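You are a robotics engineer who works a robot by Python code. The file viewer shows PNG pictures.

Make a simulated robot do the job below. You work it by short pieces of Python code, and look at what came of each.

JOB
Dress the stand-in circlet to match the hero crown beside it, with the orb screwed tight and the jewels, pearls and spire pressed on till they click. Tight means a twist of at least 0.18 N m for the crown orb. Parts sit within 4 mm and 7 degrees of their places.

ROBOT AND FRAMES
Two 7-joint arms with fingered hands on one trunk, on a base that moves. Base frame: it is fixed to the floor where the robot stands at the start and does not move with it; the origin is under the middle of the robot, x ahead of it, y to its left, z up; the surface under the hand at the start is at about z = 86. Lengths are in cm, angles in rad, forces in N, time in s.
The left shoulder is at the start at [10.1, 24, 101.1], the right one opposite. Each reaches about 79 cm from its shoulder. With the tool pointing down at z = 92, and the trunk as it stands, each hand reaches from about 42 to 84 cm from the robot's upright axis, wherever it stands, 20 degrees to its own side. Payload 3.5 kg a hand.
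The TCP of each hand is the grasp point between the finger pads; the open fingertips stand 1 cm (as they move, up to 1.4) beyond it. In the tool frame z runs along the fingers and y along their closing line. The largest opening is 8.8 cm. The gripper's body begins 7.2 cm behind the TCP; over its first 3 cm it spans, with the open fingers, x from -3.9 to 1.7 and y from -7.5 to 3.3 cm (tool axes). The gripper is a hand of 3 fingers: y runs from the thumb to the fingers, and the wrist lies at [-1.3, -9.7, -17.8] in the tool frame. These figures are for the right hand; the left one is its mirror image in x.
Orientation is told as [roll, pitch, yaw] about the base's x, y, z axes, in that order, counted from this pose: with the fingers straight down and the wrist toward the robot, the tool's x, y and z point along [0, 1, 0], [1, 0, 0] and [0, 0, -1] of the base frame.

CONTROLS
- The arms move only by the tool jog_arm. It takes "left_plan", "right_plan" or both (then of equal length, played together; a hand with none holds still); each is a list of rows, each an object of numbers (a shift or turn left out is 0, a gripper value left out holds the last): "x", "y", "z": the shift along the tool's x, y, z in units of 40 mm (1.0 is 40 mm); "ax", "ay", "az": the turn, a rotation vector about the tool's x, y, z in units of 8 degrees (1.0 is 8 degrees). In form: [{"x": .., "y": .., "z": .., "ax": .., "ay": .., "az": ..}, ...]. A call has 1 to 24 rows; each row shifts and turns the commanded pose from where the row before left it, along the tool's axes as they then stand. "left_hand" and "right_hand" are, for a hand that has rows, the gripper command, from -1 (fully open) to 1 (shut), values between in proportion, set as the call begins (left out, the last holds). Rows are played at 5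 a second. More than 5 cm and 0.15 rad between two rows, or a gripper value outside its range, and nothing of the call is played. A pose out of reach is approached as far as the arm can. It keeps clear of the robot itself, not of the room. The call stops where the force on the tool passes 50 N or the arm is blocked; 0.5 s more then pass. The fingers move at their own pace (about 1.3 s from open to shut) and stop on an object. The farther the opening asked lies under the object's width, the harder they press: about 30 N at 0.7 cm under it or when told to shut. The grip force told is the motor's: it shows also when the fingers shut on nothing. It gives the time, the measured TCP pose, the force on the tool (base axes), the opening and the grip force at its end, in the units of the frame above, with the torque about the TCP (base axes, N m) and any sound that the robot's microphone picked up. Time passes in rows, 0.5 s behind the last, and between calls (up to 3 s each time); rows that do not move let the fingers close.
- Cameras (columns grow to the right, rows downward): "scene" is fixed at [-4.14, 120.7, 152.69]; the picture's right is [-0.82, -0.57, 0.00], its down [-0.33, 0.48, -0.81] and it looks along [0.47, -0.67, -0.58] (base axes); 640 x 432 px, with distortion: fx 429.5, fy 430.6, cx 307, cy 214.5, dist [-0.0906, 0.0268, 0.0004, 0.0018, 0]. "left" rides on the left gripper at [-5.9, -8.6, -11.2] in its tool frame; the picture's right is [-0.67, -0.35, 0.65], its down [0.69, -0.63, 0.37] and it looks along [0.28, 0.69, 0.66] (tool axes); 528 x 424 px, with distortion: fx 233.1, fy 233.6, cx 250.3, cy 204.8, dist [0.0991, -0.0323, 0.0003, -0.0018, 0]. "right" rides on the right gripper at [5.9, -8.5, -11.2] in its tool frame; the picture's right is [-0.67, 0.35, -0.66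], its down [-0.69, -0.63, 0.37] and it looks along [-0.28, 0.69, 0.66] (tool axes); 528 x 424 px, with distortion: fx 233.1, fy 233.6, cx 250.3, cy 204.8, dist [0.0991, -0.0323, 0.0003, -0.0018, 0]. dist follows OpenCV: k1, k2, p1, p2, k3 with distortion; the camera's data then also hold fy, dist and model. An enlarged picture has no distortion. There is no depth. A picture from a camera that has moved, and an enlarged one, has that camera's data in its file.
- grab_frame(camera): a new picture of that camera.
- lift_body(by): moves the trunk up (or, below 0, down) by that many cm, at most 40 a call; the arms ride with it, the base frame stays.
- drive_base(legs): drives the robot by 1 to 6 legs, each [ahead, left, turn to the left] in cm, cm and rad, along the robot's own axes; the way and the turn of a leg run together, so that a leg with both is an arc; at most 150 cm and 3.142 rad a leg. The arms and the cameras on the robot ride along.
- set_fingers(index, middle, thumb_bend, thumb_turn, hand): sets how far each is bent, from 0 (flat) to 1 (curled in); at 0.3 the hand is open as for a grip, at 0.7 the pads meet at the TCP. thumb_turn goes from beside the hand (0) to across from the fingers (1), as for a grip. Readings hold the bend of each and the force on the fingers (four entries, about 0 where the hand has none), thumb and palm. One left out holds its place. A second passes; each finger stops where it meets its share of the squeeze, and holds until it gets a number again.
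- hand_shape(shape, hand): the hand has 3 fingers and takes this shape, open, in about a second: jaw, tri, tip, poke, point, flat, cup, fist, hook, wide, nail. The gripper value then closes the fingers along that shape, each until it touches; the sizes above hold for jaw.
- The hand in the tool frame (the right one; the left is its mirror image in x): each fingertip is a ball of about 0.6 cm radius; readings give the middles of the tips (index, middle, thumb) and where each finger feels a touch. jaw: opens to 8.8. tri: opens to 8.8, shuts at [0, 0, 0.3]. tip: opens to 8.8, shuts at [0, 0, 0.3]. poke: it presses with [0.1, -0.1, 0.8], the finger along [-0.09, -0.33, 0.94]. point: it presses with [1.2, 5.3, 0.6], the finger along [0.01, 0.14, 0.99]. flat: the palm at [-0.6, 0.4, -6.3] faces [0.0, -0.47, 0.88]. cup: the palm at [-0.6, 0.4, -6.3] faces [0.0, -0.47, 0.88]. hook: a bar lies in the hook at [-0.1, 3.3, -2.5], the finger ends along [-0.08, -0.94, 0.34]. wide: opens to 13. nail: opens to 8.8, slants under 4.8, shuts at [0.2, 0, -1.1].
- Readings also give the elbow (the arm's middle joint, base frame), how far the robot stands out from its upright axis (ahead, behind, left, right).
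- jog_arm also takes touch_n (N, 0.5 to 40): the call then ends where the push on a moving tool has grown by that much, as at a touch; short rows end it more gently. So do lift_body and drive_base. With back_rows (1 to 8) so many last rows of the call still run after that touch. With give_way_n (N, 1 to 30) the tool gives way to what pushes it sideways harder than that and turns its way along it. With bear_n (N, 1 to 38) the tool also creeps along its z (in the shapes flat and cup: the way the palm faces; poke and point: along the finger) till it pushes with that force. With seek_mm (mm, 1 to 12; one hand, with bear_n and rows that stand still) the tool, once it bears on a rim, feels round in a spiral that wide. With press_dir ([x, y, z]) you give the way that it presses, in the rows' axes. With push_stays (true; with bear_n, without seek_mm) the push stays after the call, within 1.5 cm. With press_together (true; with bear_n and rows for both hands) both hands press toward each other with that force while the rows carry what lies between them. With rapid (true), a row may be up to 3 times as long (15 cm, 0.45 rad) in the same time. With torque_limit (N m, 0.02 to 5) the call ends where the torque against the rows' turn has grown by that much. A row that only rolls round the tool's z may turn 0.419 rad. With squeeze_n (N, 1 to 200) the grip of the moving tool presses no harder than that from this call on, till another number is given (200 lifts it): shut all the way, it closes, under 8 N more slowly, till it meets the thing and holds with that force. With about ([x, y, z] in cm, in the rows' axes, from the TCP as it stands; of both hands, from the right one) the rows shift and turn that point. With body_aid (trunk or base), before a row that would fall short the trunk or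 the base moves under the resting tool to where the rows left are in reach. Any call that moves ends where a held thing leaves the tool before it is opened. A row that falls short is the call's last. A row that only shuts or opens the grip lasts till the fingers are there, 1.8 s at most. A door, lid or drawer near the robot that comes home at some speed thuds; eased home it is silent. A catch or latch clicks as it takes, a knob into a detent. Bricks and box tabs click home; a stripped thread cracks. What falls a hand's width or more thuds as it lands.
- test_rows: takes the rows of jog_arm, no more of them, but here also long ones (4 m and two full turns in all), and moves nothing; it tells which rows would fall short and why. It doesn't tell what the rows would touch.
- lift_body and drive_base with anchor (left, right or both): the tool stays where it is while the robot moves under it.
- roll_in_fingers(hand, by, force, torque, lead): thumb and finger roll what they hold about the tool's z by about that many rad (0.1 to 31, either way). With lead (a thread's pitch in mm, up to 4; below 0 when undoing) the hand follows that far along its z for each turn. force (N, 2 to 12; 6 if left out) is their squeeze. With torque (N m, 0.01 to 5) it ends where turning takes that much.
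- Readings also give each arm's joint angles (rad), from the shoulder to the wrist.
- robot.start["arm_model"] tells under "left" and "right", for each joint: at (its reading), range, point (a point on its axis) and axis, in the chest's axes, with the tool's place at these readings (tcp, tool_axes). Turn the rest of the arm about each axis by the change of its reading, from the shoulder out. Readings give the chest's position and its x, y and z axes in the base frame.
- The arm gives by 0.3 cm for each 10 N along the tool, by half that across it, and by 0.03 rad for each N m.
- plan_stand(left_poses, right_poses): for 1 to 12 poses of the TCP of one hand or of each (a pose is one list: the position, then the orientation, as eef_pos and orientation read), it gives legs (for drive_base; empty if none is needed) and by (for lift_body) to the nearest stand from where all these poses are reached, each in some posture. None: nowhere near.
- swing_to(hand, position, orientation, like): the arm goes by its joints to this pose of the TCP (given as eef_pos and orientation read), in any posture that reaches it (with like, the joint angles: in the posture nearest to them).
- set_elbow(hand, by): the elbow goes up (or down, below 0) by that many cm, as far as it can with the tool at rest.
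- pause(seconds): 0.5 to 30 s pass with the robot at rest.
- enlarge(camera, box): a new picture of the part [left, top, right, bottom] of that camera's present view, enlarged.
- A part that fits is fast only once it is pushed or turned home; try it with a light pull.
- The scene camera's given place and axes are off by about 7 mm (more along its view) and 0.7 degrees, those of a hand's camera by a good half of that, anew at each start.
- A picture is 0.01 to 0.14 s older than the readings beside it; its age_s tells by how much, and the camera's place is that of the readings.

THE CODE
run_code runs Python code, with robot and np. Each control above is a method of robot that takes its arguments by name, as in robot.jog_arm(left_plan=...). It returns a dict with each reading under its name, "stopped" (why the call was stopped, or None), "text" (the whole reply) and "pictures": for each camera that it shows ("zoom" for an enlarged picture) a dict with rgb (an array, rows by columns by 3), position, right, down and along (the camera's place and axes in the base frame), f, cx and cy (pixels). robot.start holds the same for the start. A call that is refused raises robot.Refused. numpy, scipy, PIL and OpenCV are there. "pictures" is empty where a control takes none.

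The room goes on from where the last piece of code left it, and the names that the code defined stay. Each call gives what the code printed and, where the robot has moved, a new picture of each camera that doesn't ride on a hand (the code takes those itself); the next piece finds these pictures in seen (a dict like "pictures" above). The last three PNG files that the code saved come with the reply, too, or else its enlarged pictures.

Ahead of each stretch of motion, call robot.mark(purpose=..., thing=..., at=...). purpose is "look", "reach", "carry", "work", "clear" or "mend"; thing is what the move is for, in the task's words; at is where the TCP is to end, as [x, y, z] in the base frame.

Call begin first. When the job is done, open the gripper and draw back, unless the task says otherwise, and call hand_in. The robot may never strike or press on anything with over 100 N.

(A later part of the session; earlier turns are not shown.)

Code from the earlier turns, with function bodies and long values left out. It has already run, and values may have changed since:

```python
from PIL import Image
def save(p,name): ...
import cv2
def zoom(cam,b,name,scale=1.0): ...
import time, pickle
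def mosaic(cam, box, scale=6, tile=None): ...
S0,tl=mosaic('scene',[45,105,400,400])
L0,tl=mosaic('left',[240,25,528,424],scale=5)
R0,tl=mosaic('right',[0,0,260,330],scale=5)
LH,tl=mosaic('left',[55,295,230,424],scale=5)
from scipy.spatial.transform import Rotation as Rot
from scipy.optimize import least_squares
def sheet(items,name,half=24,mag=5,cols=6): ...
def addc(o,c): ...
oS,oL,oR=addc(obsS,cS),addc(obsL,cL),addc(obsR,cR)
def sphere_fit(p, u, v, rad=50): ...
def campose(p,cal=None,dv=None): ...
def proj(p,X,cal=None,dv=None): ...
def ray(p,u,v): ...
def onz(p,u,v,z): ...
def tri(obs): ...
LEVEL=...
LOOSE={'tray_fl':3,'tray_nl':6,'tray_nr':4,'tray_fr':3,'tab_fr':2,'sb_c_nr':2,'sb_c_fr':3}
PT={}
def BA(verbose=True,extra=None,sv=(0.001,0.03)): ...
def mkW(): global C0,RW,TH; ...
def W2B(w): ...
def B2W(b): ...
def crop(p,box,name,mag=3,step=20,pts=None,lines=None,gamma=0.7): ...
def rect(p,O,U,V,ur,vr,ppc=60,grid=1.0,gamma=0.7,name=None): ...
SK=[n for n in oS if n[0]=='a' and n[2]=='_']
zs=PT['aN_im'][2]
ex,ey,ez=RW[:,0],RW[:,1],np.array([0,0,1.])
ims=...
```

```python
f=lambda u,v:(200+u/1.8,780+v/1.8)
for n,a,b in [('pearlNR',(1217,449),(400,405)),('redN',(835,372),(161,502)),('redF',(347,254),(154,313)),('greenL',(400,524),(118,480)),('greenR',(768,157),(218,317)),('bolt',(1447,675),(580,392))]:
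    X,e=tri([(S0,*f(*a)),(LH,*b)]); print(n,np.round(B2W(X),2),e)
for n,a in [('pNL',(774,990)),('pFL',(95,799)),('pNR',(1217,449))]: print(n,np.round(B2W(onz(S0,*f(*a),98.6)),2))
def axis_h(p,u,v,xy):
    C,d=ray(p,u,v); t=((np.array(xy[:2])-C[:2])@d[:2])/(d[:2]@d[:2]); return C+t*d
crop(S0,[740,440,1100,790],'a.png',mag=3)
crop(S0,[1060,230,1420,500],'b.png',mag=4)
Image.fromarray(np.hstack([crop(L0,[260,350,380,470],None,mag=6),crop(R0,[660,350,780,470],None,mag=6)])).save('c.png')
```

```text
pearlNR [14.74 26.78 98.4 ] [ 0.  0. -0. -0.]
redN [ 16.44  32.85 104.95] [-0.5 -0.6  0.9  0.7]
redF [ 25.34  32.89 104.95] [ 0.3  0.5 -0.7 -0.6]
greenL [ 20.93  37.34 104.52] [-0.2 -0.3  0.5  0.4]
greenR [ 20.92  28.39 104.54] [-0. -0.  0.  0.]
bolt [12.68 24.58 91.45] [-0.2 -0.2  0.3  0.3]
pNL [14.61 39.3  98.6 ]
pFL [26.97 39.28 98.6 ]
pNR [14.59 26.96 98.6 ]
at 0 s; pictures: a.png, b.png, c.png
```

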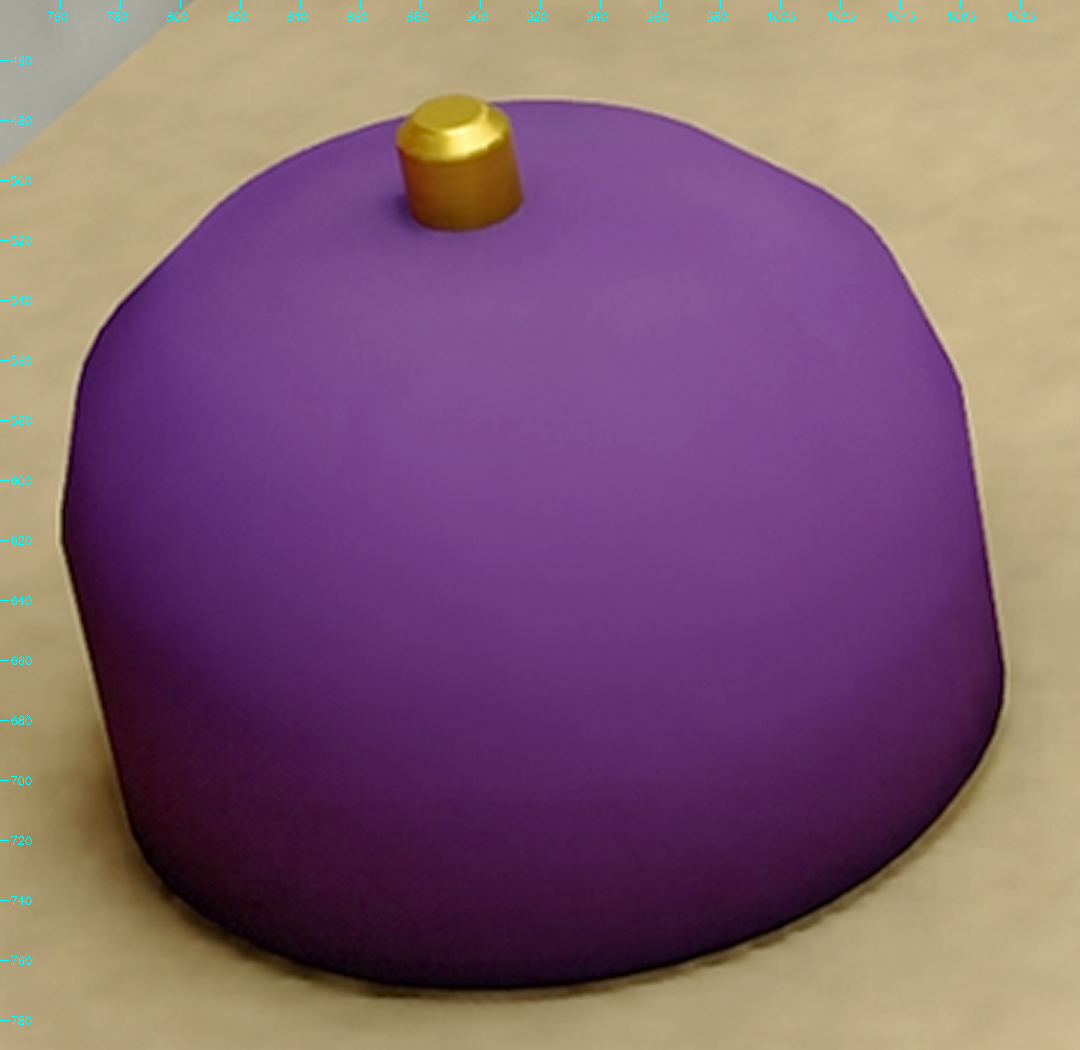

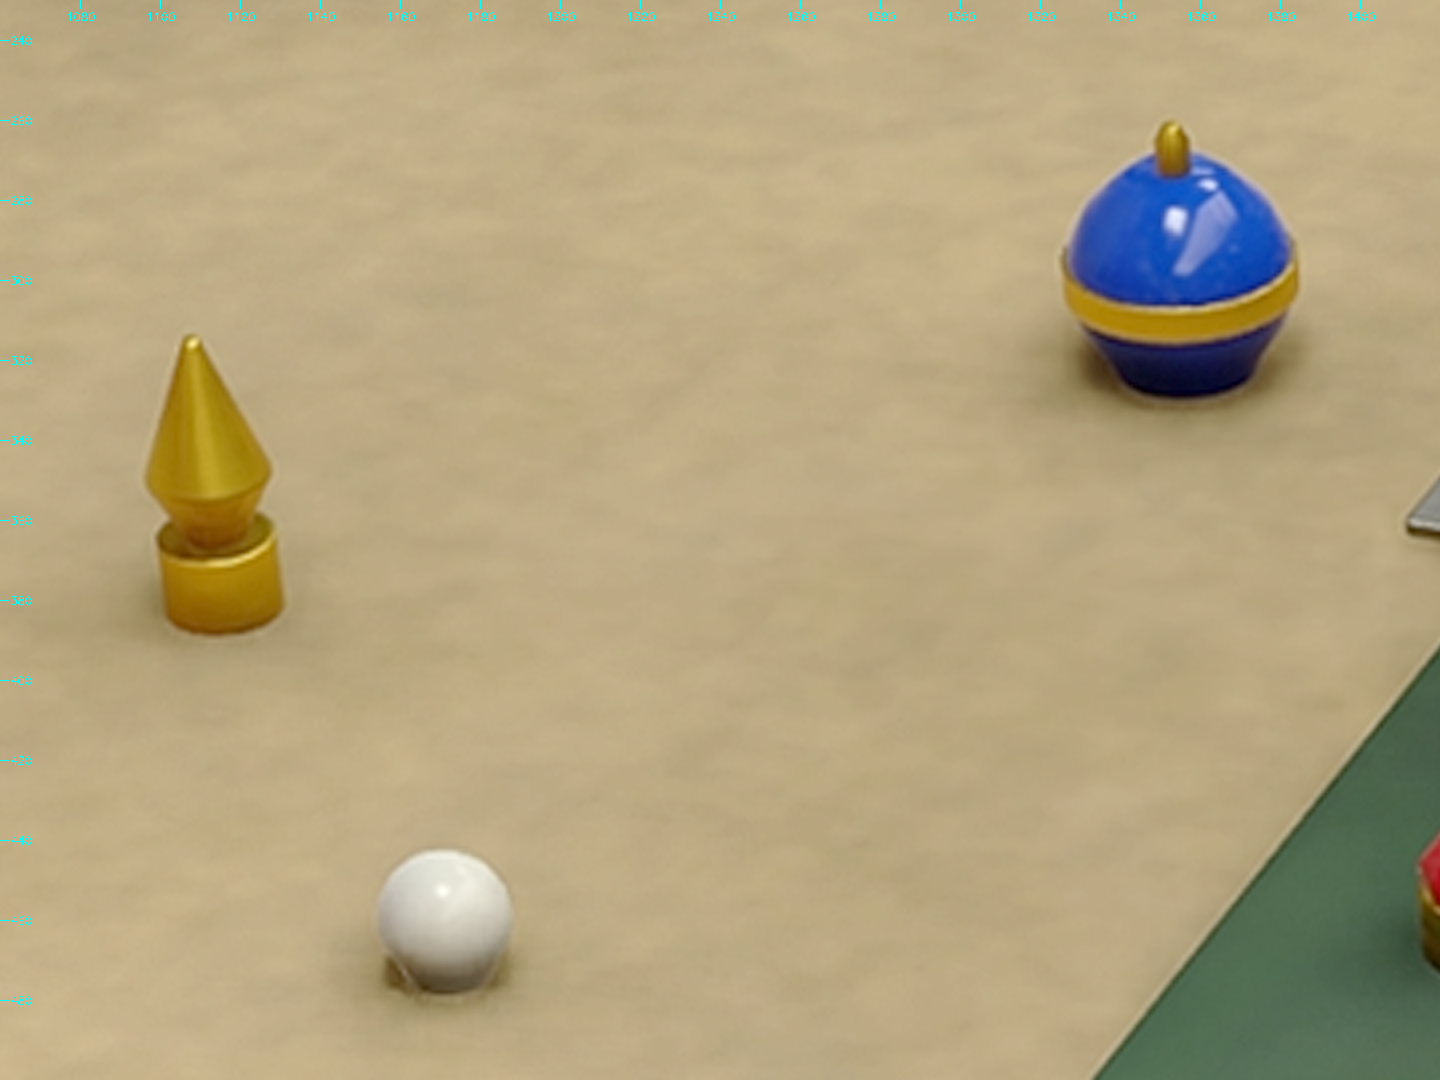

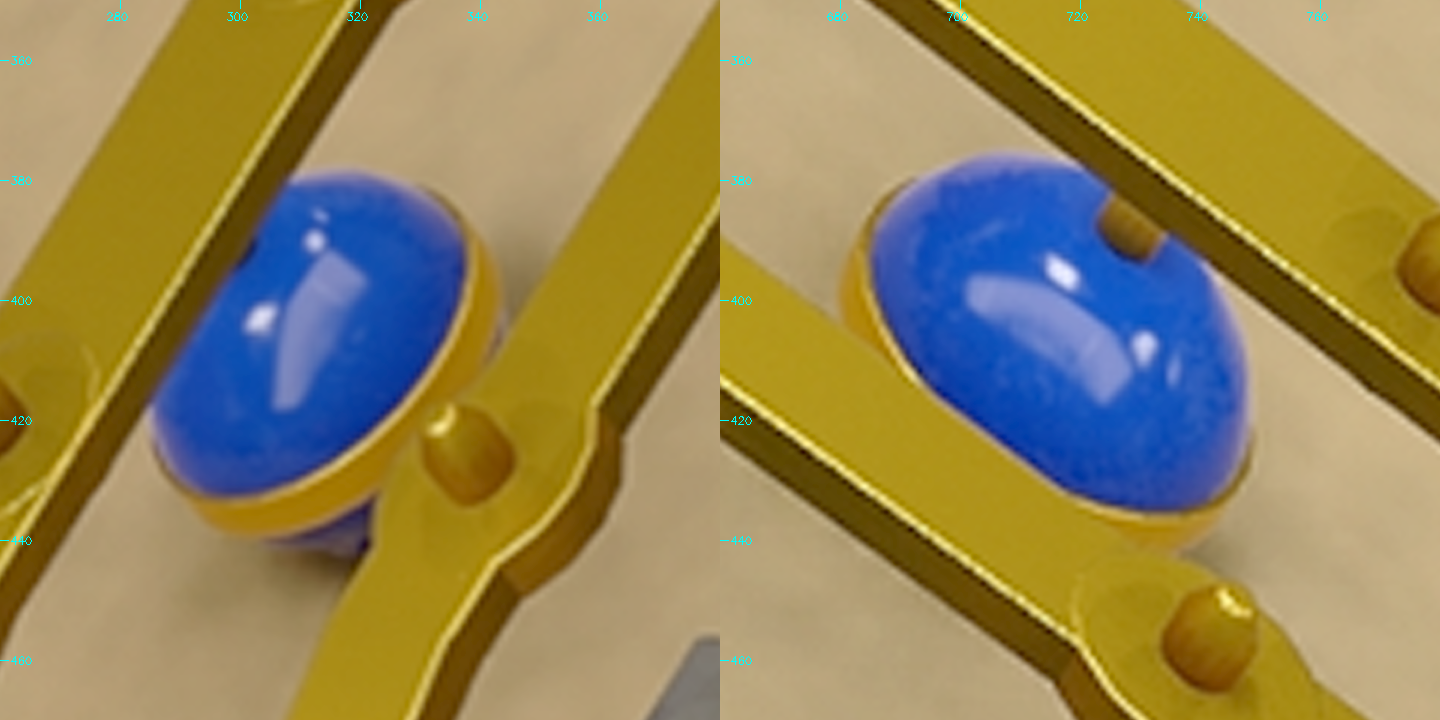

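```python
ZT=86.1
pts=np.array([onz(S0,740+u/3,440+v/3,ZT) for u,v in [(150,868),(250,937),(350,975),(470,989),(600,982),(720,956),(840,897),(950,803),(995,730)]])
s_=least_squares(lambda x:np.hypot(*(pts[:,:2]-x[:2]).T)-x[2],[70,55,6]); print('cap',s_.x,s_.fun,B2W([*s_.x[:2],0]))
capxy=s_.x[:2]
print('knob top',axis_h(S0,740+448/3,440+112/3,capxy))
X,e=tri([(S0,1060+1173/4,230+168/4),(R0,660+(1133-720)/6,350+238/6)]); print('orb peg base',X,B2W(X),e)
orbxy=X[:2]
H=W2B([20.92,32.87,0])
def side(p,xy,ur,vr,ppc,grid=0.5):
    C,_=campose(p); d=np.r_[np.array(xy[:2])-C[:2],0]; d/=np.linalg.norm(d); U=np.cross(d,ez)
    return rect(p,[xy[0],xy[1],0],U,ez,ur,vr,ppc=ppc,grid=grid)
Image.fromarray(np.hstack([side(S0,H,(-7,7),(97,113),60),side(S0,capxy,(-7,7),(83,99),60)])).save('a.png')
Image.fromarray(np.hstack([side(S0,orbxy,(-2,2),(85,91),100),side(S0,PT['spire'],(-2,2),(85,91),100),side(S0,PT['pA'],(-2,2),(85,91),100),side(S0,PT['jg1'],(-2,2),(85,91),100)])).save('b.png')
Image.fromarray(np.hstack([rect(S0,W2B([20.92,32.87+8.8,0]),-ex,ez,(-3,3),(92,101),ppc=80,grid=0.5),rect(S0,W2B([20.92-6.22,32.87+6.22,0]),(-ex-ey)/2**.5,ez,(-3,3),(92,101),ppc=80,grid=0.5)])).save('c.png')
```

```text
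cap [75.27006587 62.03297759  6.2269791 ] [ 0.10995874 -0.12492363 -0.05679844 -0.02088413  0.05213631  0.12144758 -0.01858955 -0.08005655  0.01770968] [33.34748491 -4.45021699  0.        ]
knob top [75.29954281 62.07331001 96.89249304]
orb peg base [82.41911595 24.40204507 89.2010627 ] [ 28.89563598 -42.49462579  89.2010627 ] [-0.2 -0.3 -0.2  0.2]
at 0 s; pictures: a.png, b.png, c.png
```

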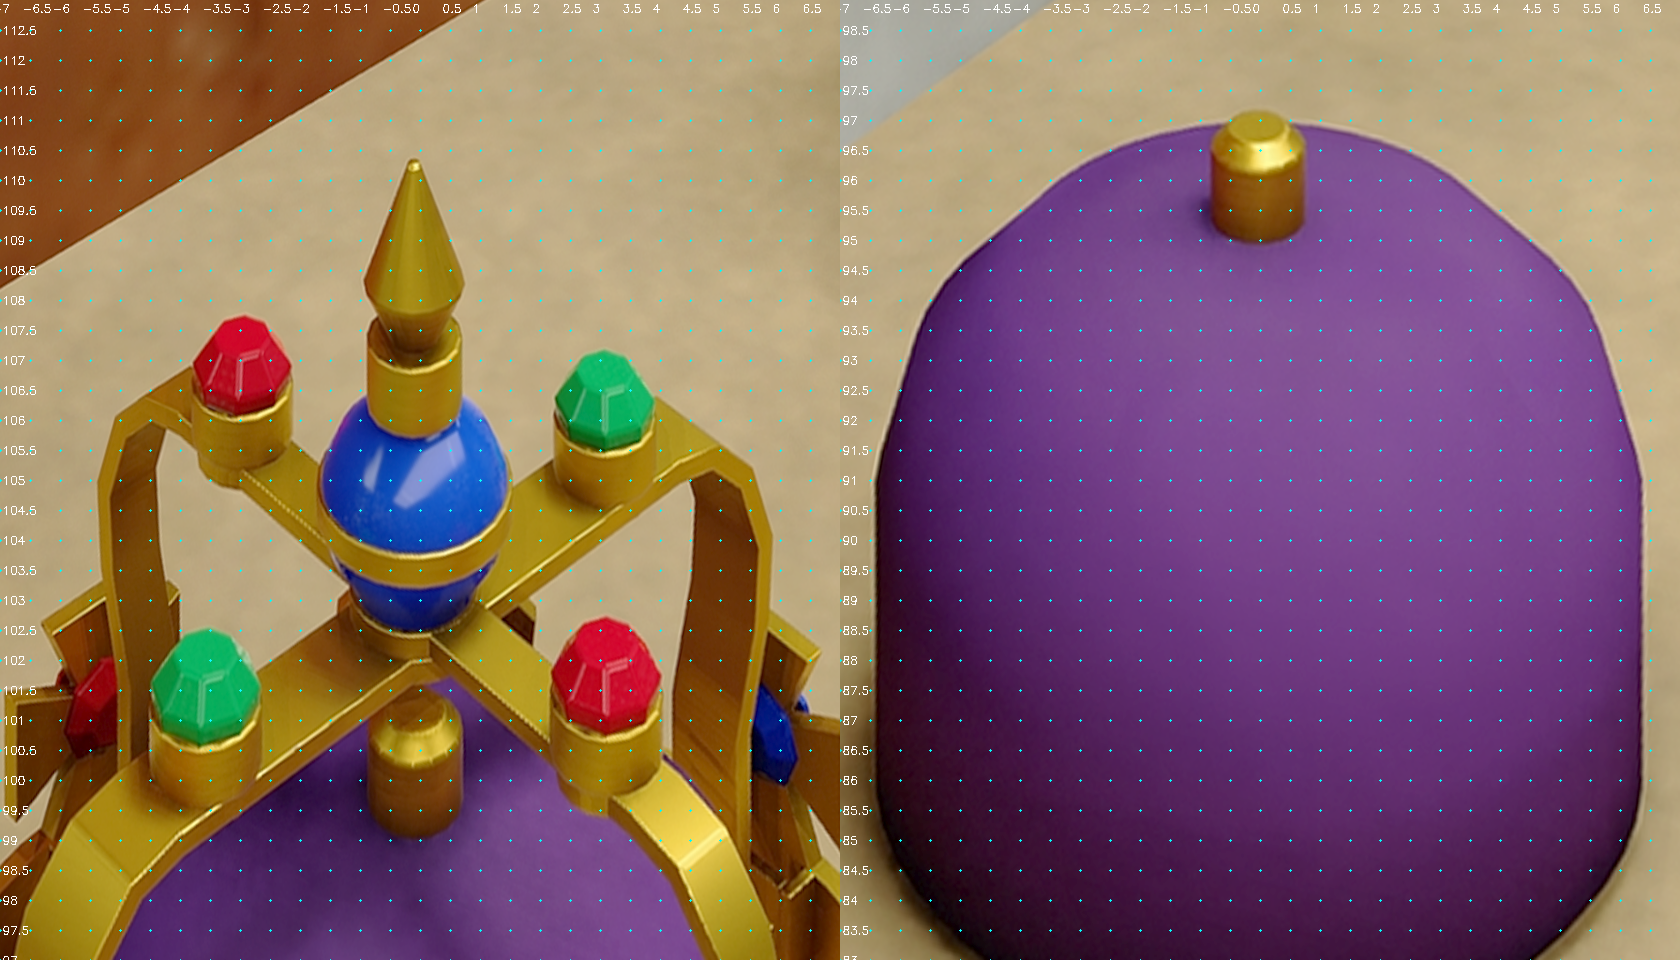

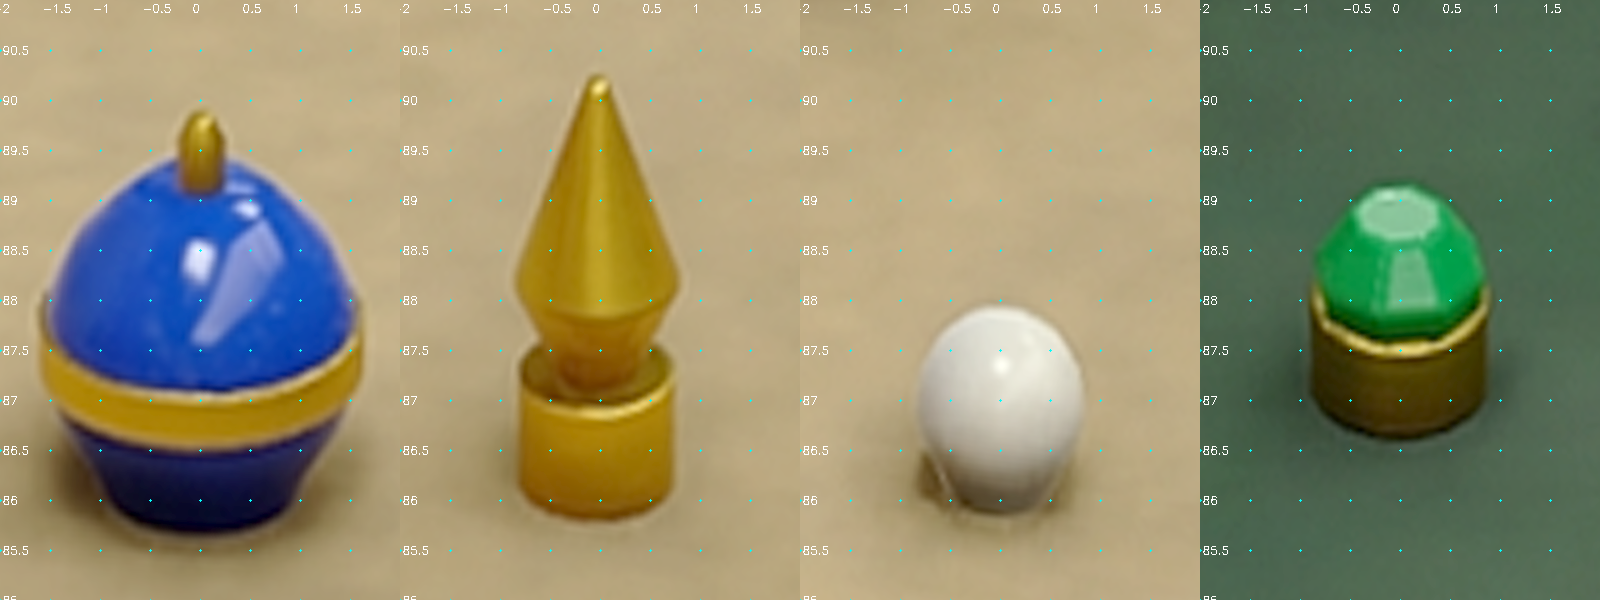

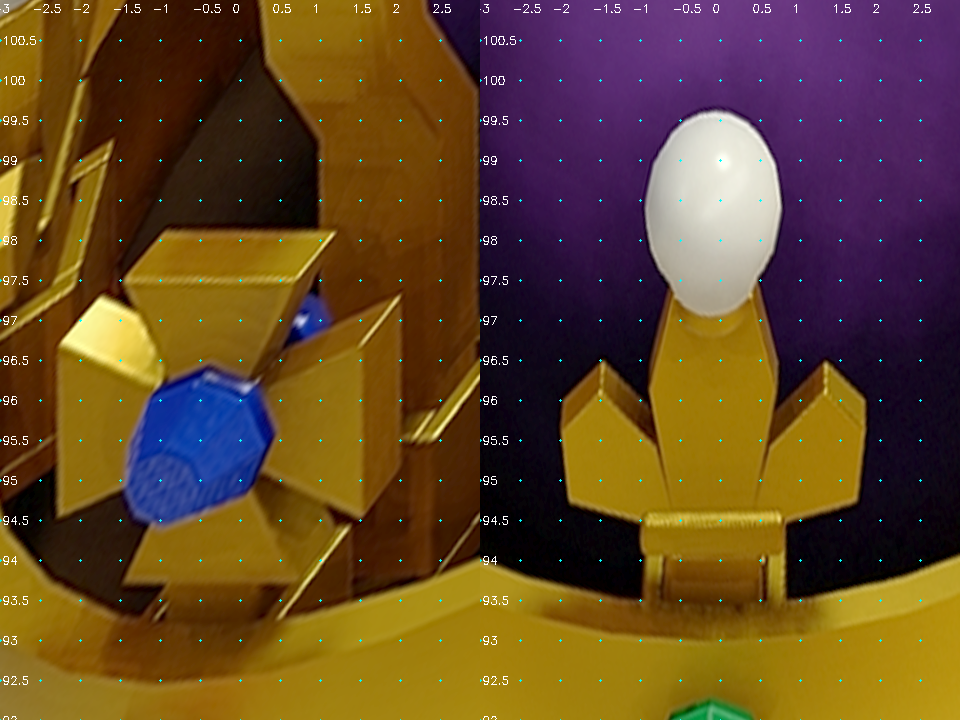

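```python
AM=robot.start['arm_model']
Rd=np.array([[0,1,0],[1,0,0],[0,0,-1.]]).T
def ori2R(o): return Rot.from_euler('xyz',o).as_matrix()@Rd
def R2ori(R): return Rot.from_matrix(R@Rd.T).as_euler('xyz')
def pose(w,yaw): return [*map(float,W2B(w)),0,0,float(TH+np.radians(yaw))]
sets={'ring':[pose([8.8,0,97],0),pose([-8.8,0,97],0),pose([0,8.8,97],90),pose([0,-8.8,97],90),pose([6.2,6.2,97],45),pose([-6.2,-6.2,97],45),pose([6.2,-6.2,97],-45),pose([-6.2,6.2,97],-45),pose([0.5,-52,92],0),pose([8,-52,92],0),pose([0.5,-28,92],0)],
'ringm':[pose([8.8,0,97],0),pose([-8.8,0,97],0),pose([0,8.8,97],-90),pose([0,-8.8,97],-90),pose([6.2,6.2,97],45),pose([-6.2,-6.2,97],45),pose([6.2,-6.2,97],-45),pose([-6.2,6.2,97],-45),pose([0.5,-52,92],0),pose([8,-52,92],0),pose([0.5,-28,92],0)],
'far':[pose([38.3,-32,87],0),pose([31.3,-24.4,87],0),pose([28.9,-42.5,87.5],0),pose([33.3,-4.5,96],0),pose([15.3,-53.4,87.5],-20),pose([0,0,110],0),pose([-8.5,-26,88],0)]}
for k_,v in sets.items():
    r=robot.plan_stand(left_poses=v); print(k_,r['text'])
print(B2W([0,0,0]), B2W(onz(S0,1700*2220/2100,1650*2220/2100,86.2)),B2W(onz(S0,2050*2220/2100,470*2220/2100,86.2)))
for k_ in ['left_eef_pos','left_orientation','chest axes','left_fingertips']: print(k_,robot.start[k_])
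```

```text
ring legs: [[7.5, 0.0, 0.0]]
by: 0.0
ringm legs: [[7.5, 0.0, 0.0]]
by: 0.0
far legs: [[15.0, 15.0, 0.0], [0.0, 0.0, -1.047]]
by: 30.0
[-57.04846638 -41.08688051   0.        ] [-16.90186106  33.82285874  86.2       ] [-16.86753956 -37.65965781  86.2       ]
left_eef_pos [36.45, 38.23, 117.88]
left_orientation [0.0, -0.001, 0.0]
chest axes [[0.9514, -0.0004, -0.3079], [0.0, 1.0, -0.0014], [0.3079, 0.0014, 0.9514]]
left_fingertips [[-0.51, 4.97, 0.16], [0.91, 4.99, 0.32], [0.01, -5.09, 0.11]]
at 0 s; pictures: scene
```

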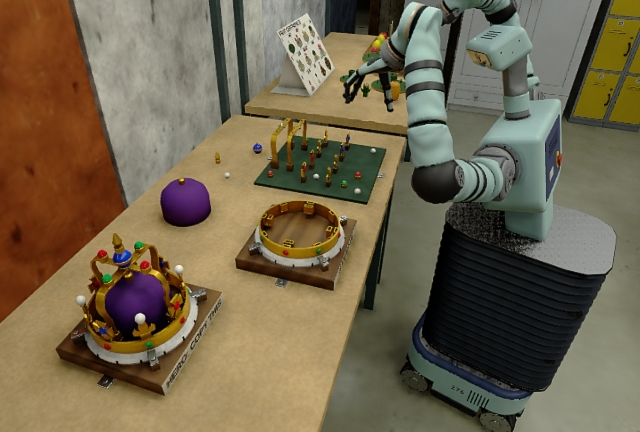

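```python
def mkarm(h):
    m=AM[h]; return dict(q0=np.array(m['at']),lim=np.array(m['range']),P=np.array(m['point']),A=np.array([np.array(a)/np.linalg.norm(a) for a in m['axis']]),tcp=np.array(m['tcp']),Rt=Rot.from_matrix(np.array(m['tool_axes']).T).as_matrix())
ARM={h:mkarm(h) for h in ['left','right']}
def rotm(a,t):
    K=np.array([[0,-a[2],a[1]],[a[2],0,-a[0]],[-a[1],a[0],0]]); return np.eye(3)+np.sin(t)*K+(1-np.cos(t))*K@K
def fk(h,q,chest):
    a=ARM[h]; R=chest[1].copy(); t=chest[0].copy(); pts=[];axs=[]
    for i in range(7):
        pts.append(R@a['P'][i]+t); axs.append(R@a['A'][i])
        Ri=rotm(a['A'][i],q[i]-a['q0'][i]); t=t+R@(a['P'][i]-Ri@a['P'][i]); R=R@Ri
    return R@a['tcp']+t,R@a['Rt'],np.array(pts),np.array(axs)
def chest_of(r): return np.array(r['chest position']),Rot.from_matrix(np.array(r['chest axes']).T).as_matrix()
CH0=chest_of(robot.start)
def ik(h,p,R,q,chest,it=60,center=0.1):
    a=ARM[h]; q=np.array(q,float); lo,hi=a['lim'].T; mid=(lo+hi)/2; rng=(hi-lo)/2
    for _ in range(it):
        x,Rx,P,A=fk(h,q,chest)
        e=np.r_[p-x,30*Rot.from_matrix(R@Rx.T).as_rotvec()]
        J=np.vstack([np.cross(A,x-P).T,30*A.T])
        Ji=J.T@np.linalg.inv(J@J.T+1.0*np.eye(6))
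        n=np.linalg.svd(J)[2][-1]
        g=-center*((q-mid)/rng)**5
        dq=Ji@e+n*(n@g); s=np.abs(dq).max()
        if s>0.3: dq*=0.3/s
        q=np.clip(q+dq,lo,hi)
        if np.linalg.norm(e)<0.02 and abs(n@g)<2e-3: break
    x,Rx,P,A=fk(h,q,chest)
    return q,np.linalg.norm(np.r_[p-x,30*Rot.from_matrix(R@Rx.T).as_rotvec()]),P
def Ryaw(deg): return Rot.from_euler('z',TH+np.radians(deg)).as_matrix()@Rd
x,Rx,P,A=fk('left',robot.start['left_joint angles'],CH0); print(x,R2ori(Rx)); print(np.round(P,1))
def chest_at(wx,wy,hd,dz):
    Rz=Rot.from_euler('z',TH+np.radians(hd)).as_matrix(); return W2B([wx,wy,0])+Rz@CH0[0]+[0,0,dz],Rz@CH0[1]
T={'cF':([8.8,0,97],0),'cN':([-8.8,0,97],0),'cL+':([0,8.8,97],90),'cR+':([0,-8.8,97],90),'cL-':([0,8.8,97],-90),'cR-':([0,-8.8,97],-90),'fFL':([6.2,6.2,97],45),'fNR':([-6.2,-6.2,97],45),'fFR':([6.2,-6.2,97],-45),'fNL':([-6.2,6.2,97],-45),
't1':([0.5,-52,92],0),'t2':([8,-52,92],0),'t3':([.5,-28,92],0),'pD':([-8.2,-52,88],0),'pC':([-8.5,-26,88],0),'spire':([38.3,-32,87],0),'orb':([28.9,-42.5,87.5],0),'cap':([33.3,-4.5,96],10),'jg2':([15.3,-53.4,87.5],-20),'top':([0,0,110],0),'top-':([0,0,103],-90),'top+':([0,0,103],90)}
def evalstand(ch,h='left',show=True):
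    out={}
    for n,(w,y) in T.items():
        q=ARM[h]['q0']; p0,R0_,_,_=fk(h,q,ch); p1=W2B(w); y0=np.degrees(R2ori(R0_)[2]-TH)
        for s in [.25,.5,.75,1]:
            q,e,P=ik(h,p0+(p1-p0)*s,Ryaw(y0+(y-y0)*s),q,ch,it=25 if s<1 else 80)
        out[n]=(q,e,P)
        if show: print(n,'e %.2f'%e,np.round(q,2),'elbowW',np.round(B2W(P[3]),0))
    return out
o=evalstand(chest_at(-46,-40,0,5))
```

```text
[ 36.13845622  38.11283075 118.24789275] [-0.0000127  -0.00154214  0.0002656 ]
[[ 10.1  17.3 101.2]
 [ 10.2  24.  101.1]
 [ 11.1  32.6 103.9]
 [ 14.4  51.5 112.9]
 [ 18.6  49.3 121.3]
 [ 26.4  39.4 136. ]
 [ 29.7  39.4 131.6]]
cF e 0.00 [-0.29  2.06  0.57  1.83  1.89 -0.95  0.83] elbowW [-28.  10. 119.]
cN e 0.00 [-0.37  1.31  1.1   2.41  1.97 -1.71  1.07] elbowW [-42.  14. 103.]
cL+ e 0.00 [ 0.01  2.26  0.15  1.9   2.12 -1.79  2.65] elbowW [-27.   7. 124.]
cR+ e 2.37 [-0.26  2.57  0.57  2.02  2.45 -1.79  3.  ] elbowW [-22.  -1. 128.]
cL- e 7.11 [ 0.72  1.63 -0.15  1.27  2.86 -2.29 -0.68] elbowW [-26.  13. 109.]
cR- e 3.89 [-0.81  2.09  1.11  1.72  2.86 -1.44 -0.91] elbowW [-26.  10. 118.]
fFL e 0.00 [-0.22  2.05  0.51  1.88  1.74 -1.45  1.83] elbowW [-28.  10. 119.]
fNR e 0.00 [-0.31  1.93  0.9   2.49  2.03 -2.02  2.54] elbowW [-30.  12. 117.]
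fFR e 0.00 [-0.49  2.08  0.76  1.76  2.55 -0.95 -0.3 ] elbowW [-27.  10. 119.]
fNL e 0.00 [-0.19  1.36  0.91  1.88  2.48 -1.8  -0.04] elbowW [-38.  14. 103.]
t1 e 35.45 [-0.79  2.57  1.45  2.06  1.76 -1.63  2.65] elbowW [-16.  -0. 122.]
t2 e 37.57 [-0.87  2.57  1.44  1.87  1.7  -1.56  2.43] elbowW [-15.   0. 121.]
t3 e 2.45 [-0.74  2.57  1.2   2.28  1.54 -1.31  2.15] elbowW [-16.  -0. 122.]
pD e 36.65 [-0.76  2.57  1.43  2.31  1.79 -1.74  3.  ] elbowW [-16.  -0. 122.]
pC e 6.01 [-0.79  2.57  1.15  2.51  1.39 -1.48  2.53] elbowW [-16.   0. 121.]
spire e 45.48 [-1.15  2.57  1.31  0.92  1.72 -0.95  1.24] elbowW [-14.   2. 115.]
orb e 43.00 [-1.09  2.57  1.36  1.3   1.55 -1.18  1.75] elbowW [-14.   1. 116.]
cap e 27.04 [-1.15  2.57  1.28  0.44  2.27 -1.05  0.52] elbowW [-14.   2. 115.]
jg2 e 41.28 [-1.01  2.57  1.4   1.69  1.43 -1.19  1.88] elbowW [-15.   1. 118.]
top e 0.00 [-0.19  1.79  1.09  1.92  2.22 -1.76  1.06] elbowW [-32.  13. 114.]
top- e 11.39 [-0.84  2.04  1.27  1.4   2.86 -1.94 -0.78] elbowW [-27.  10. 118.]
top+ e 0.00 [ 0.05  2.5   0.28  1.94  2.44 -1.87  2.77] elbowW [-26.   1. 129.]
at 0 s; pictures: none, as the robot has not moved
```

```python
p=robot.enlarge(camera='scene',box=[340,60,640,432])['pictures']['zoom']; p['cam']='scene'
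ln=[]
for z in [0,30,65]:
    ln.append([np.array([x,y,z]) for x,y in [(24,24),(24,-24),(-24,-24),(-24,24),(24,24)]])
ln.append([np.array([0,0,0.]),np.array([0,0,100.])])
ln.append([W2B([-16.9,-70,0]),W2B([-16.9,40,0])])
print(p['rgb'].shape)
crop(p,[0,0,p['rgb'].shape[1],p['rgb'].shape[0]],'a.png',mag=2.2,step=0,lines=ln)
```

```text
(435, 640, 3)
at 0 s; pictures: a.png
```

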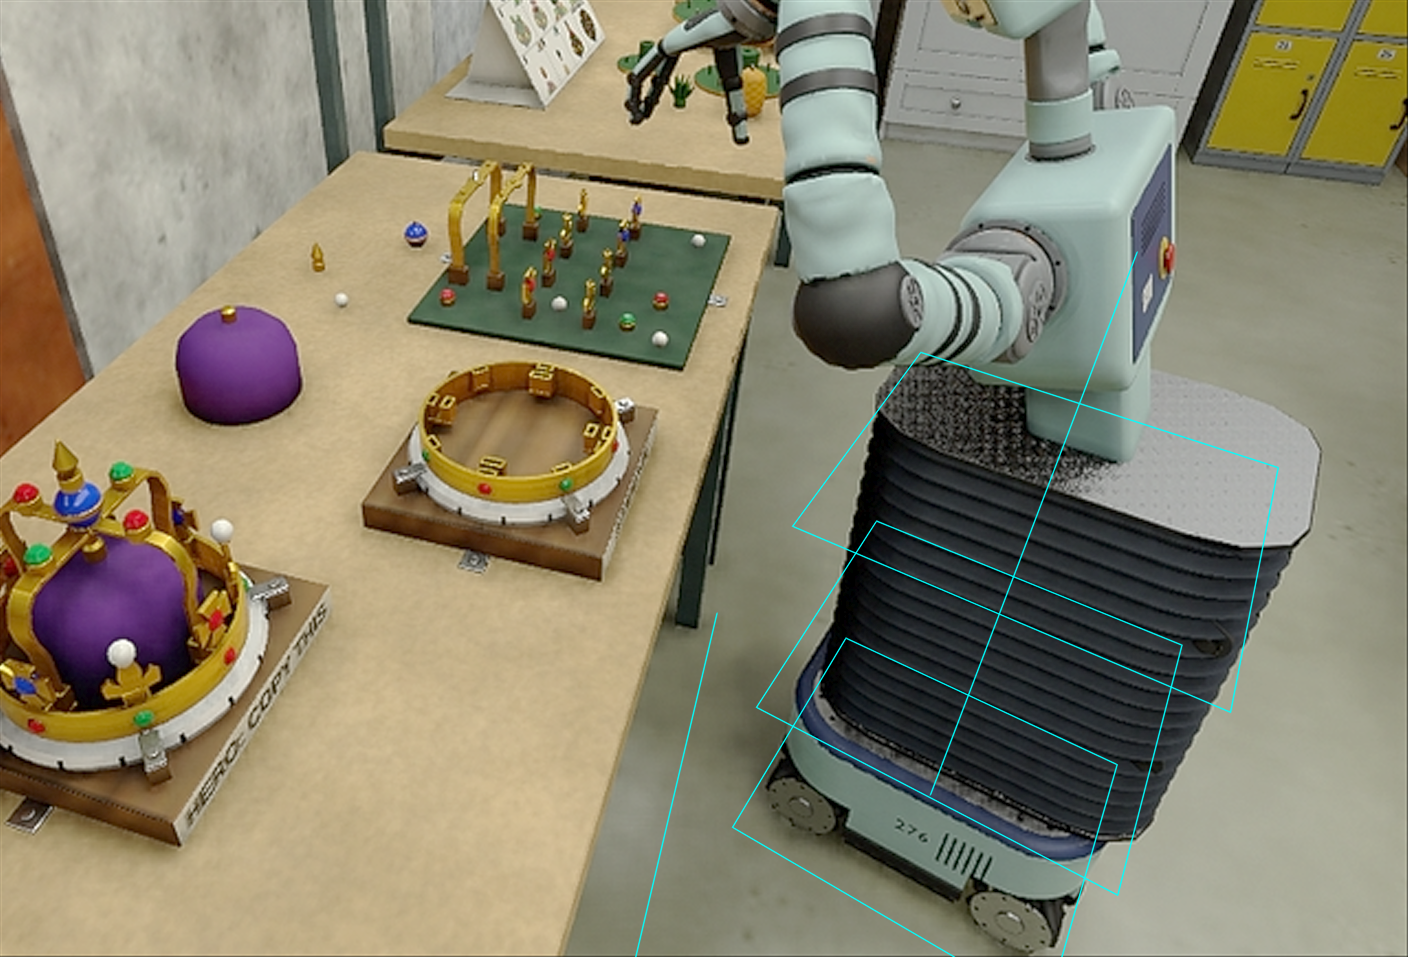

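```python
def margin(h,q):
    lo,hi=ARM[h]['lim'].T; m=np.minimum(q-lo,hi-q); m[3]=min(q[3]-0.25,hi[3]-q[3]); return m
ch=chest_at(-50,-40,-17,5)
rng=np.random.default_rng(0)
for n in ['t1','cF','cN','cL+','cL-']:
    w,y=T[n]; sols=[]
    for _ in range(40):
        q0=rng.uniform(*ARM['left']['lim'].T)
        q,e,P=ik('left',W2B(w),Ryaw(y),q0,ch,it=150,center=0.3)
        if e<0.1 and not any(np.abs(q-s[0]).max()<0.4 for s in sols): sols.append((q,P))
    print(n)
    for q,P in sorted(sols,key=lambda s:s[0][0]): print('   ',np.round(q,2),'m %.2f'%margin('left',q).min(),np.round(B2W(P[3])))
```

```text
t1
    [ 1.6   0.62 -1.    1.99  2.84  2.68 -2.55] m 0.02 [ -1. -24. 103.]
    [ 2.19  0.76 -1.67  2.    1.78 -1.77  2.59] m 0.41 [ -3. -24. 119.]
    [ 2.36  0.73 -1.86  2.   -2.28  1.55 -1.5 ] m 0.51 [ -5. -26. 123.]
cF
    [-0.23  1.42  0.9   1.85  1.8  -1.61  0.88] m 0.66 [-26.   9. 104.]
    [ 0.02  1.3   0.82  1.86 -2.53  1.86  2.89] m 0.12 [-24.   8. 100.]
    [ 1.31  2.29 -1.26  1.91 -1.58  0.81 -2.97] m 0.03 [-29.   6. 121.]
    [ 1.61  2.27 -1.46  1.92  1.92 -0.94  0.65] m 0.30 [-29.   7. 118.]
    [2.09 0.45 1.79 1.92 1.37 1.9  0.9 ] m 0.60 [ -2. -27. 115.]
    [ 2.11  0.46  1.81  1.92 -0.58 -1.87 -1.05] m 0.60 [ -3. -27. 116.]
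cN
    [-0.6   0.95  1.43  2.37  2.05 -1.85  0.94] m 0.15 [-42.   9.  99.]
    [-0.43  0.92  1.4   2.37 -2.42  2.07  2.78] m 0.14 [-39.   8.  96.]
    [ 2.36  0.65  1.69  2.39 -0.8  -1.96 -1.63] m 0.12 [ -5. -23. 124.]
    [2.37 0.65 1.69 2.39 1.07 1.94 0.24] m 0.12 [ -5. -22. 124.]
cL+
    [-1.04  1.6   1.36  1.89 -2.78  2.31 -2.05] m 0.08 [-28.   9. 114.]
    [-0.9   1.59  1.26  1.89  2.08 -2.39  2.83] m 0.18 [-28.   9. 113.]
    [ 0.82  2.4  -0.93  1.96 -2.05  1.58 -1.6 ] m 0.17 [-28.   2. 126.]
    [ 0.92  2.37 -0.98  1.97  2.02 -1.65  2.5 ] m 0.20 [-28.   3. 125.]
    [ 1.69  0.35  1.49  1.99 -1.02 -1.61  0.39] m 0.53 [ -2. -27. 103.]
    [ 2.76  0.7   2.2   1.97 -0.16  0.39 -2.19] m 0.21 [-12. -21. 132.]
cL-
    [-0.6   1.63  0.95  1.11 -1.66  2.28  0.62] m 0.55 [-26.   9. 111.]
    [-0.09  2.35 -0.85  1.14 -2.19 -1.99 -1.75] m 0.22 [-18.  -0. 124.]
    [ 0.68  2.17 -1.09  1.18 -0.82  1.95  0.4 ] m 0.39 [-23.   4. 121.]
    [ 2.39  1.18  2.11  1.17 -1.36 -2.34 -1.99] m 0.46 [ -8.  -7. 122.]
    [ 2.41  1.19  2.12  1.17  0.05  2.31 -0.55] m 0.45 [ -9.  -7. 123.]
at 0 s; pictures: none, as the robot has not moved
```

```python
def track(h,ch,targets,q=None,show=True):
    out={}
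    q0=ARM[h]['q0'] if q is None else q
    # hub
    def go(q,p1,y):
        p0,R0_,_,_=fk(h,q,ch); y0=np.degrees(np.arctan2(R0_[1,1],R0_[0,1])-TH); y0=(y0+135)%360-135
        for s in [.2,.4,.6,.8,1]:
            q,e,P=ik(h,p0+(p1-p0)*s,Ryaw(y0+(y-y0)*s),q,ch,it=12 if s<1 else 50,center=0.3)
        return q,e,P
    qh,_,_=go(q0,W2B([3,-25,108]),10)
    for n,(w,y) in targets.items():
        q,e,P=go(qh,W2B(w),y); m=margin(h,q)
        out[n]=(q,e,P,m.min() if e<0.2 else -e/10,m.argmin())
        if show: print(n,'e %.2f'%e,np.round(q,2),'m %.2f'%m.min(),'elbowW',np.round(B2W(P[3]),0))
    return out
T1={'cF':([8.8,0,97],0),'cN':([-8.8,0,97],0),'cL':([0,8.8,97],90),'cR':([0,-8.8,97],90),'fFL':([6.2,6.2,97],45),'fNR':([-6.2,-6.2,97],45),'fFR':([6.2,-6.2,97],-45),'fNL':([-6.2,6.2,97],-45),'fFR2':([6.2,-6.2,97],135),'fNL2':([-6.2,6.2,97],135),
't1':([0.5,-52,92],0),'t2':([8,-52,92],0),'t3':([.5,-28,92],0),'pD':([-8.2,-52,88],0),'pC':([-8.5,-26,88],30),'jr2':([-6.7,-35,88],0)}
t0=time.time()
for st in [(-57,-41,-17,0),(-50,-20,0,0),(-50,-20,0,10),(-50,-20,20,0),(-50,-20,20,10),(-55,-10,0,5),(-55,-10,15,5),(-48,-10,0,5),(-55,-25,25,5)]:
    o=track('right',chest_at(*st),T1,show=False)
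    print(st,' '.join('%s %.2f(%d)'%(n,v[3],v[4]+1) for n,v in o.items()))
print(time.time()-t0)
o=track('right',chest_at(-50,-15,10,5),T1)
```

```text
(-57, -41, -17, 0) cF -2.58(2) cN -2.43(1) cL -5.17(2) cR -4.95(4) fFL -3.06(2) fNR -1.68(2) fFR -2.67(1) fNL -3.37(1) fFR2 -7.69(4) fNL2 -7.59(2) t1 0.65(1) t2 0.55(7) t3 0.22(2) pD 0.51(4) pC 0.45(2) jr2 0.54(1)
(-50, -20, 0, 0) cF 0.43(2) cN 0.36(1) cL -3.70(4) cR -2.39(7) fFL -0.09(7) fNR 0.55(1) fFR 0.38(2) fNL -0.29(2) fFR2 -7.92(4) fNL2 -6.62(4) t1 0.27(4) t2 0.41(7) t3 0.33(4) pD -0.15(4) pC 0.02(4) jr2 -0.24(4)
(-50, -20, 0, 10) cF 0.40(2) cN 0.46(1) cL -3.41(7) cR -2.14(7) fFL 0.19(7) fNR 0.61(4) fFR 0.35(2) fNL -1.25(4) fFR2 -7.94(4) fNL2 -6.46(7) t1 0.24(4) t2 0.54(4) t3 0.31(5) pD -0.04(4) pC 0.01(5) jr2 -0.17(4)
(-50, -20, 20, 0) cF 0.55(1) cN 0.40(1) cL -1.55(7) cR -1.57(7) fFL 0.44(7) fNR 0.31(4) fFR 0.46(1) fNL 0.35(1) fFR2 -7.20(7) fNL2 -4.81(7) t1 -0.09(2) t2 0.20(2) t3 -0.03(4) pD -0.81(2) pC -1.49(4) jr2 -1.81(4)
(-50, -20, 20, 10) cF 0.68(3) cN 0.51(1) cL -1.17(7) cR -1.19(7) fFL 0.70(7) fNR 0.23(4) fFR 0.60(3) fNL 0.47(2) fFR2 -6.74(7) fNL2 -4.66(7) t1 0.09(4) t2 0.31(2) t3 -0.16(4) pD -0.47(2) pC -1.46(4) jr2 -1.48(4)
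(-55, -10, 0, 5) cF 0.65(1) cN 0.49(1) cL -3.34(7) cR -3.24(7) fFL 0.06(7) fNR 0.51(4) fFR 0.57(1) fNL 0.38(2) fFR2 -8.30(7) fNL2 -7.22(4) t1 0.21(7) t2 0.10(7) t3 0.38(4) pD 0.33(4) pC 0.10(4) jr2 0.10(4)
(-55, -10, 15, 5) cF 0.67(1) cN 0.40(4) cL -2.15(7) cR -2.71(7) fFL 0.37(7) fNR 0.23(4) fFR 0.58(1) fNL 0.46(1) fFR2 -8.34(4) fNL2 -5.42(7) t1 0.12(7) t2 0.04(7) t3 0.15(4) pD 0.05(2) pC -0.35(4) jr2 -0.31(4)
(-48, -10, 0, 5) cF 0.58(1) cN 0.44(1) cL -1.99(7) cR -2.29(7) fFL 0.42(7) fNR 0.27(4) fFR 0.49(1) fNL 0.35(1) fFR2 -8.05(4) fNL2 -5.38(7) t1 0.34(7) t2 0.20(7) t3 0.11(4) pD 0.12(4) pC -0.87(4) jr2 -0.79(4)
(-55, -25, 25, 5) cF 0.68(1) cN 0.51(1) cL -2.12(7) cR -1.77(7) fFL 0.36(7) fNR 0.45(4) fFR 0.56(3) fNL 0.42(2) fFR2 -7.55(4) fNL2 -6.31(7) t1 0.11(2) t2 0.29(2) t3 0.13(4) pD -0.58(2) pC -0.76(4) jr2 -0.98(4)
2.7357847690582275
cF e 0.00 [ 2.36  0.51 -1.81  1.44 -2.08  1.45 -1.91] m 0.60 elbowW [ -8. -28. 122.]
cN e 0.00 [ 2.52  0.47 -1.67  1.94 -2.13  1.69 -1.5 ] m 0.45 elbowW [-11. -26. 126.]
cL e 17.84 [ 2.05  0.48 -1.36  1.31 -1.57  1.1  -3.  ] m 0.00 elbowW [ -5. -29. 114.]
cR e 19.27 [ 1.88  1.03 -1.26  1.85 -1.57  1.13 -3.  ] m 0.00 elbowW [ -6. -46. 114.]
fFL e 0.00 [ 2.28  0.53 -1.71  1.41 -1.83  0.99 -2.53] m 0.47 elbowW [ -7. -29. 120.]
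fNR e 0.00 [ 2.29  0.94 -1.61  2.23 -2.18  1.19 -2.12] m 0.29 elbowW [ -7. -41. 123.]
fFR e 0.00 [ 2.44  0.46 -1.91  1.42 -2.01  1.92 -1.5 ] m 0.52 elbowW [ -9. -26. 124.]
fNL e 0.00 [ 2.56  0.05 -1.81  1.18 -1.89  2.09 -1.44] m 0.40 elbowW [-16. -15. 123.]
fFR2 e 78.23 [ 1.97  0.28 -1.37  0.25 -1.53  2.13 -3.  ] m -0.00 elbowW [ -6. -24. 110.]
fNL2 e 51.97 [ 1.98  0.25 -1.14  0.95 -1.55  1.68 -3.  ] m 0.00 elbowW [ -6. -23. 110.]
t1 e 0.00 [ 0.84  2.36 -0.95  2.25 -1.83  0.49 -2.39] m 0.20 elbowW [-33. -60. 125.]
t2 e 0.00 [ 0.95  2.05 -0.87  1.99 -1.89  0.8  -2.61] m 0.39 elbowW [-27. -63. 118.]
t3 e 0.00 [ 2.01  1.5  -1.64  2.45 -2.55  1.57 -1.91] m 0.06 elbowW [-14. -57. 117.]
pD e 0.56 [ 1.16  2.5  -1.46  2.51 -2.33  0.43 -2.09] m 0.00 elbowW [-39. -60. 124.]
pC e 11.57 [ 1.54  1.64 -1.3   2.51 -2.64  1.32 -2.15] m 0.00 elbowW [-17. -61. 113.]
jr2 e 10.86 [ 0.8   1.86 -0.57  2.51 -2.66  1.49 -1.94] m 0.00 elbowW [-24. -64. 114.]
at 0 s; pictures: none, as the robot has not moved
```

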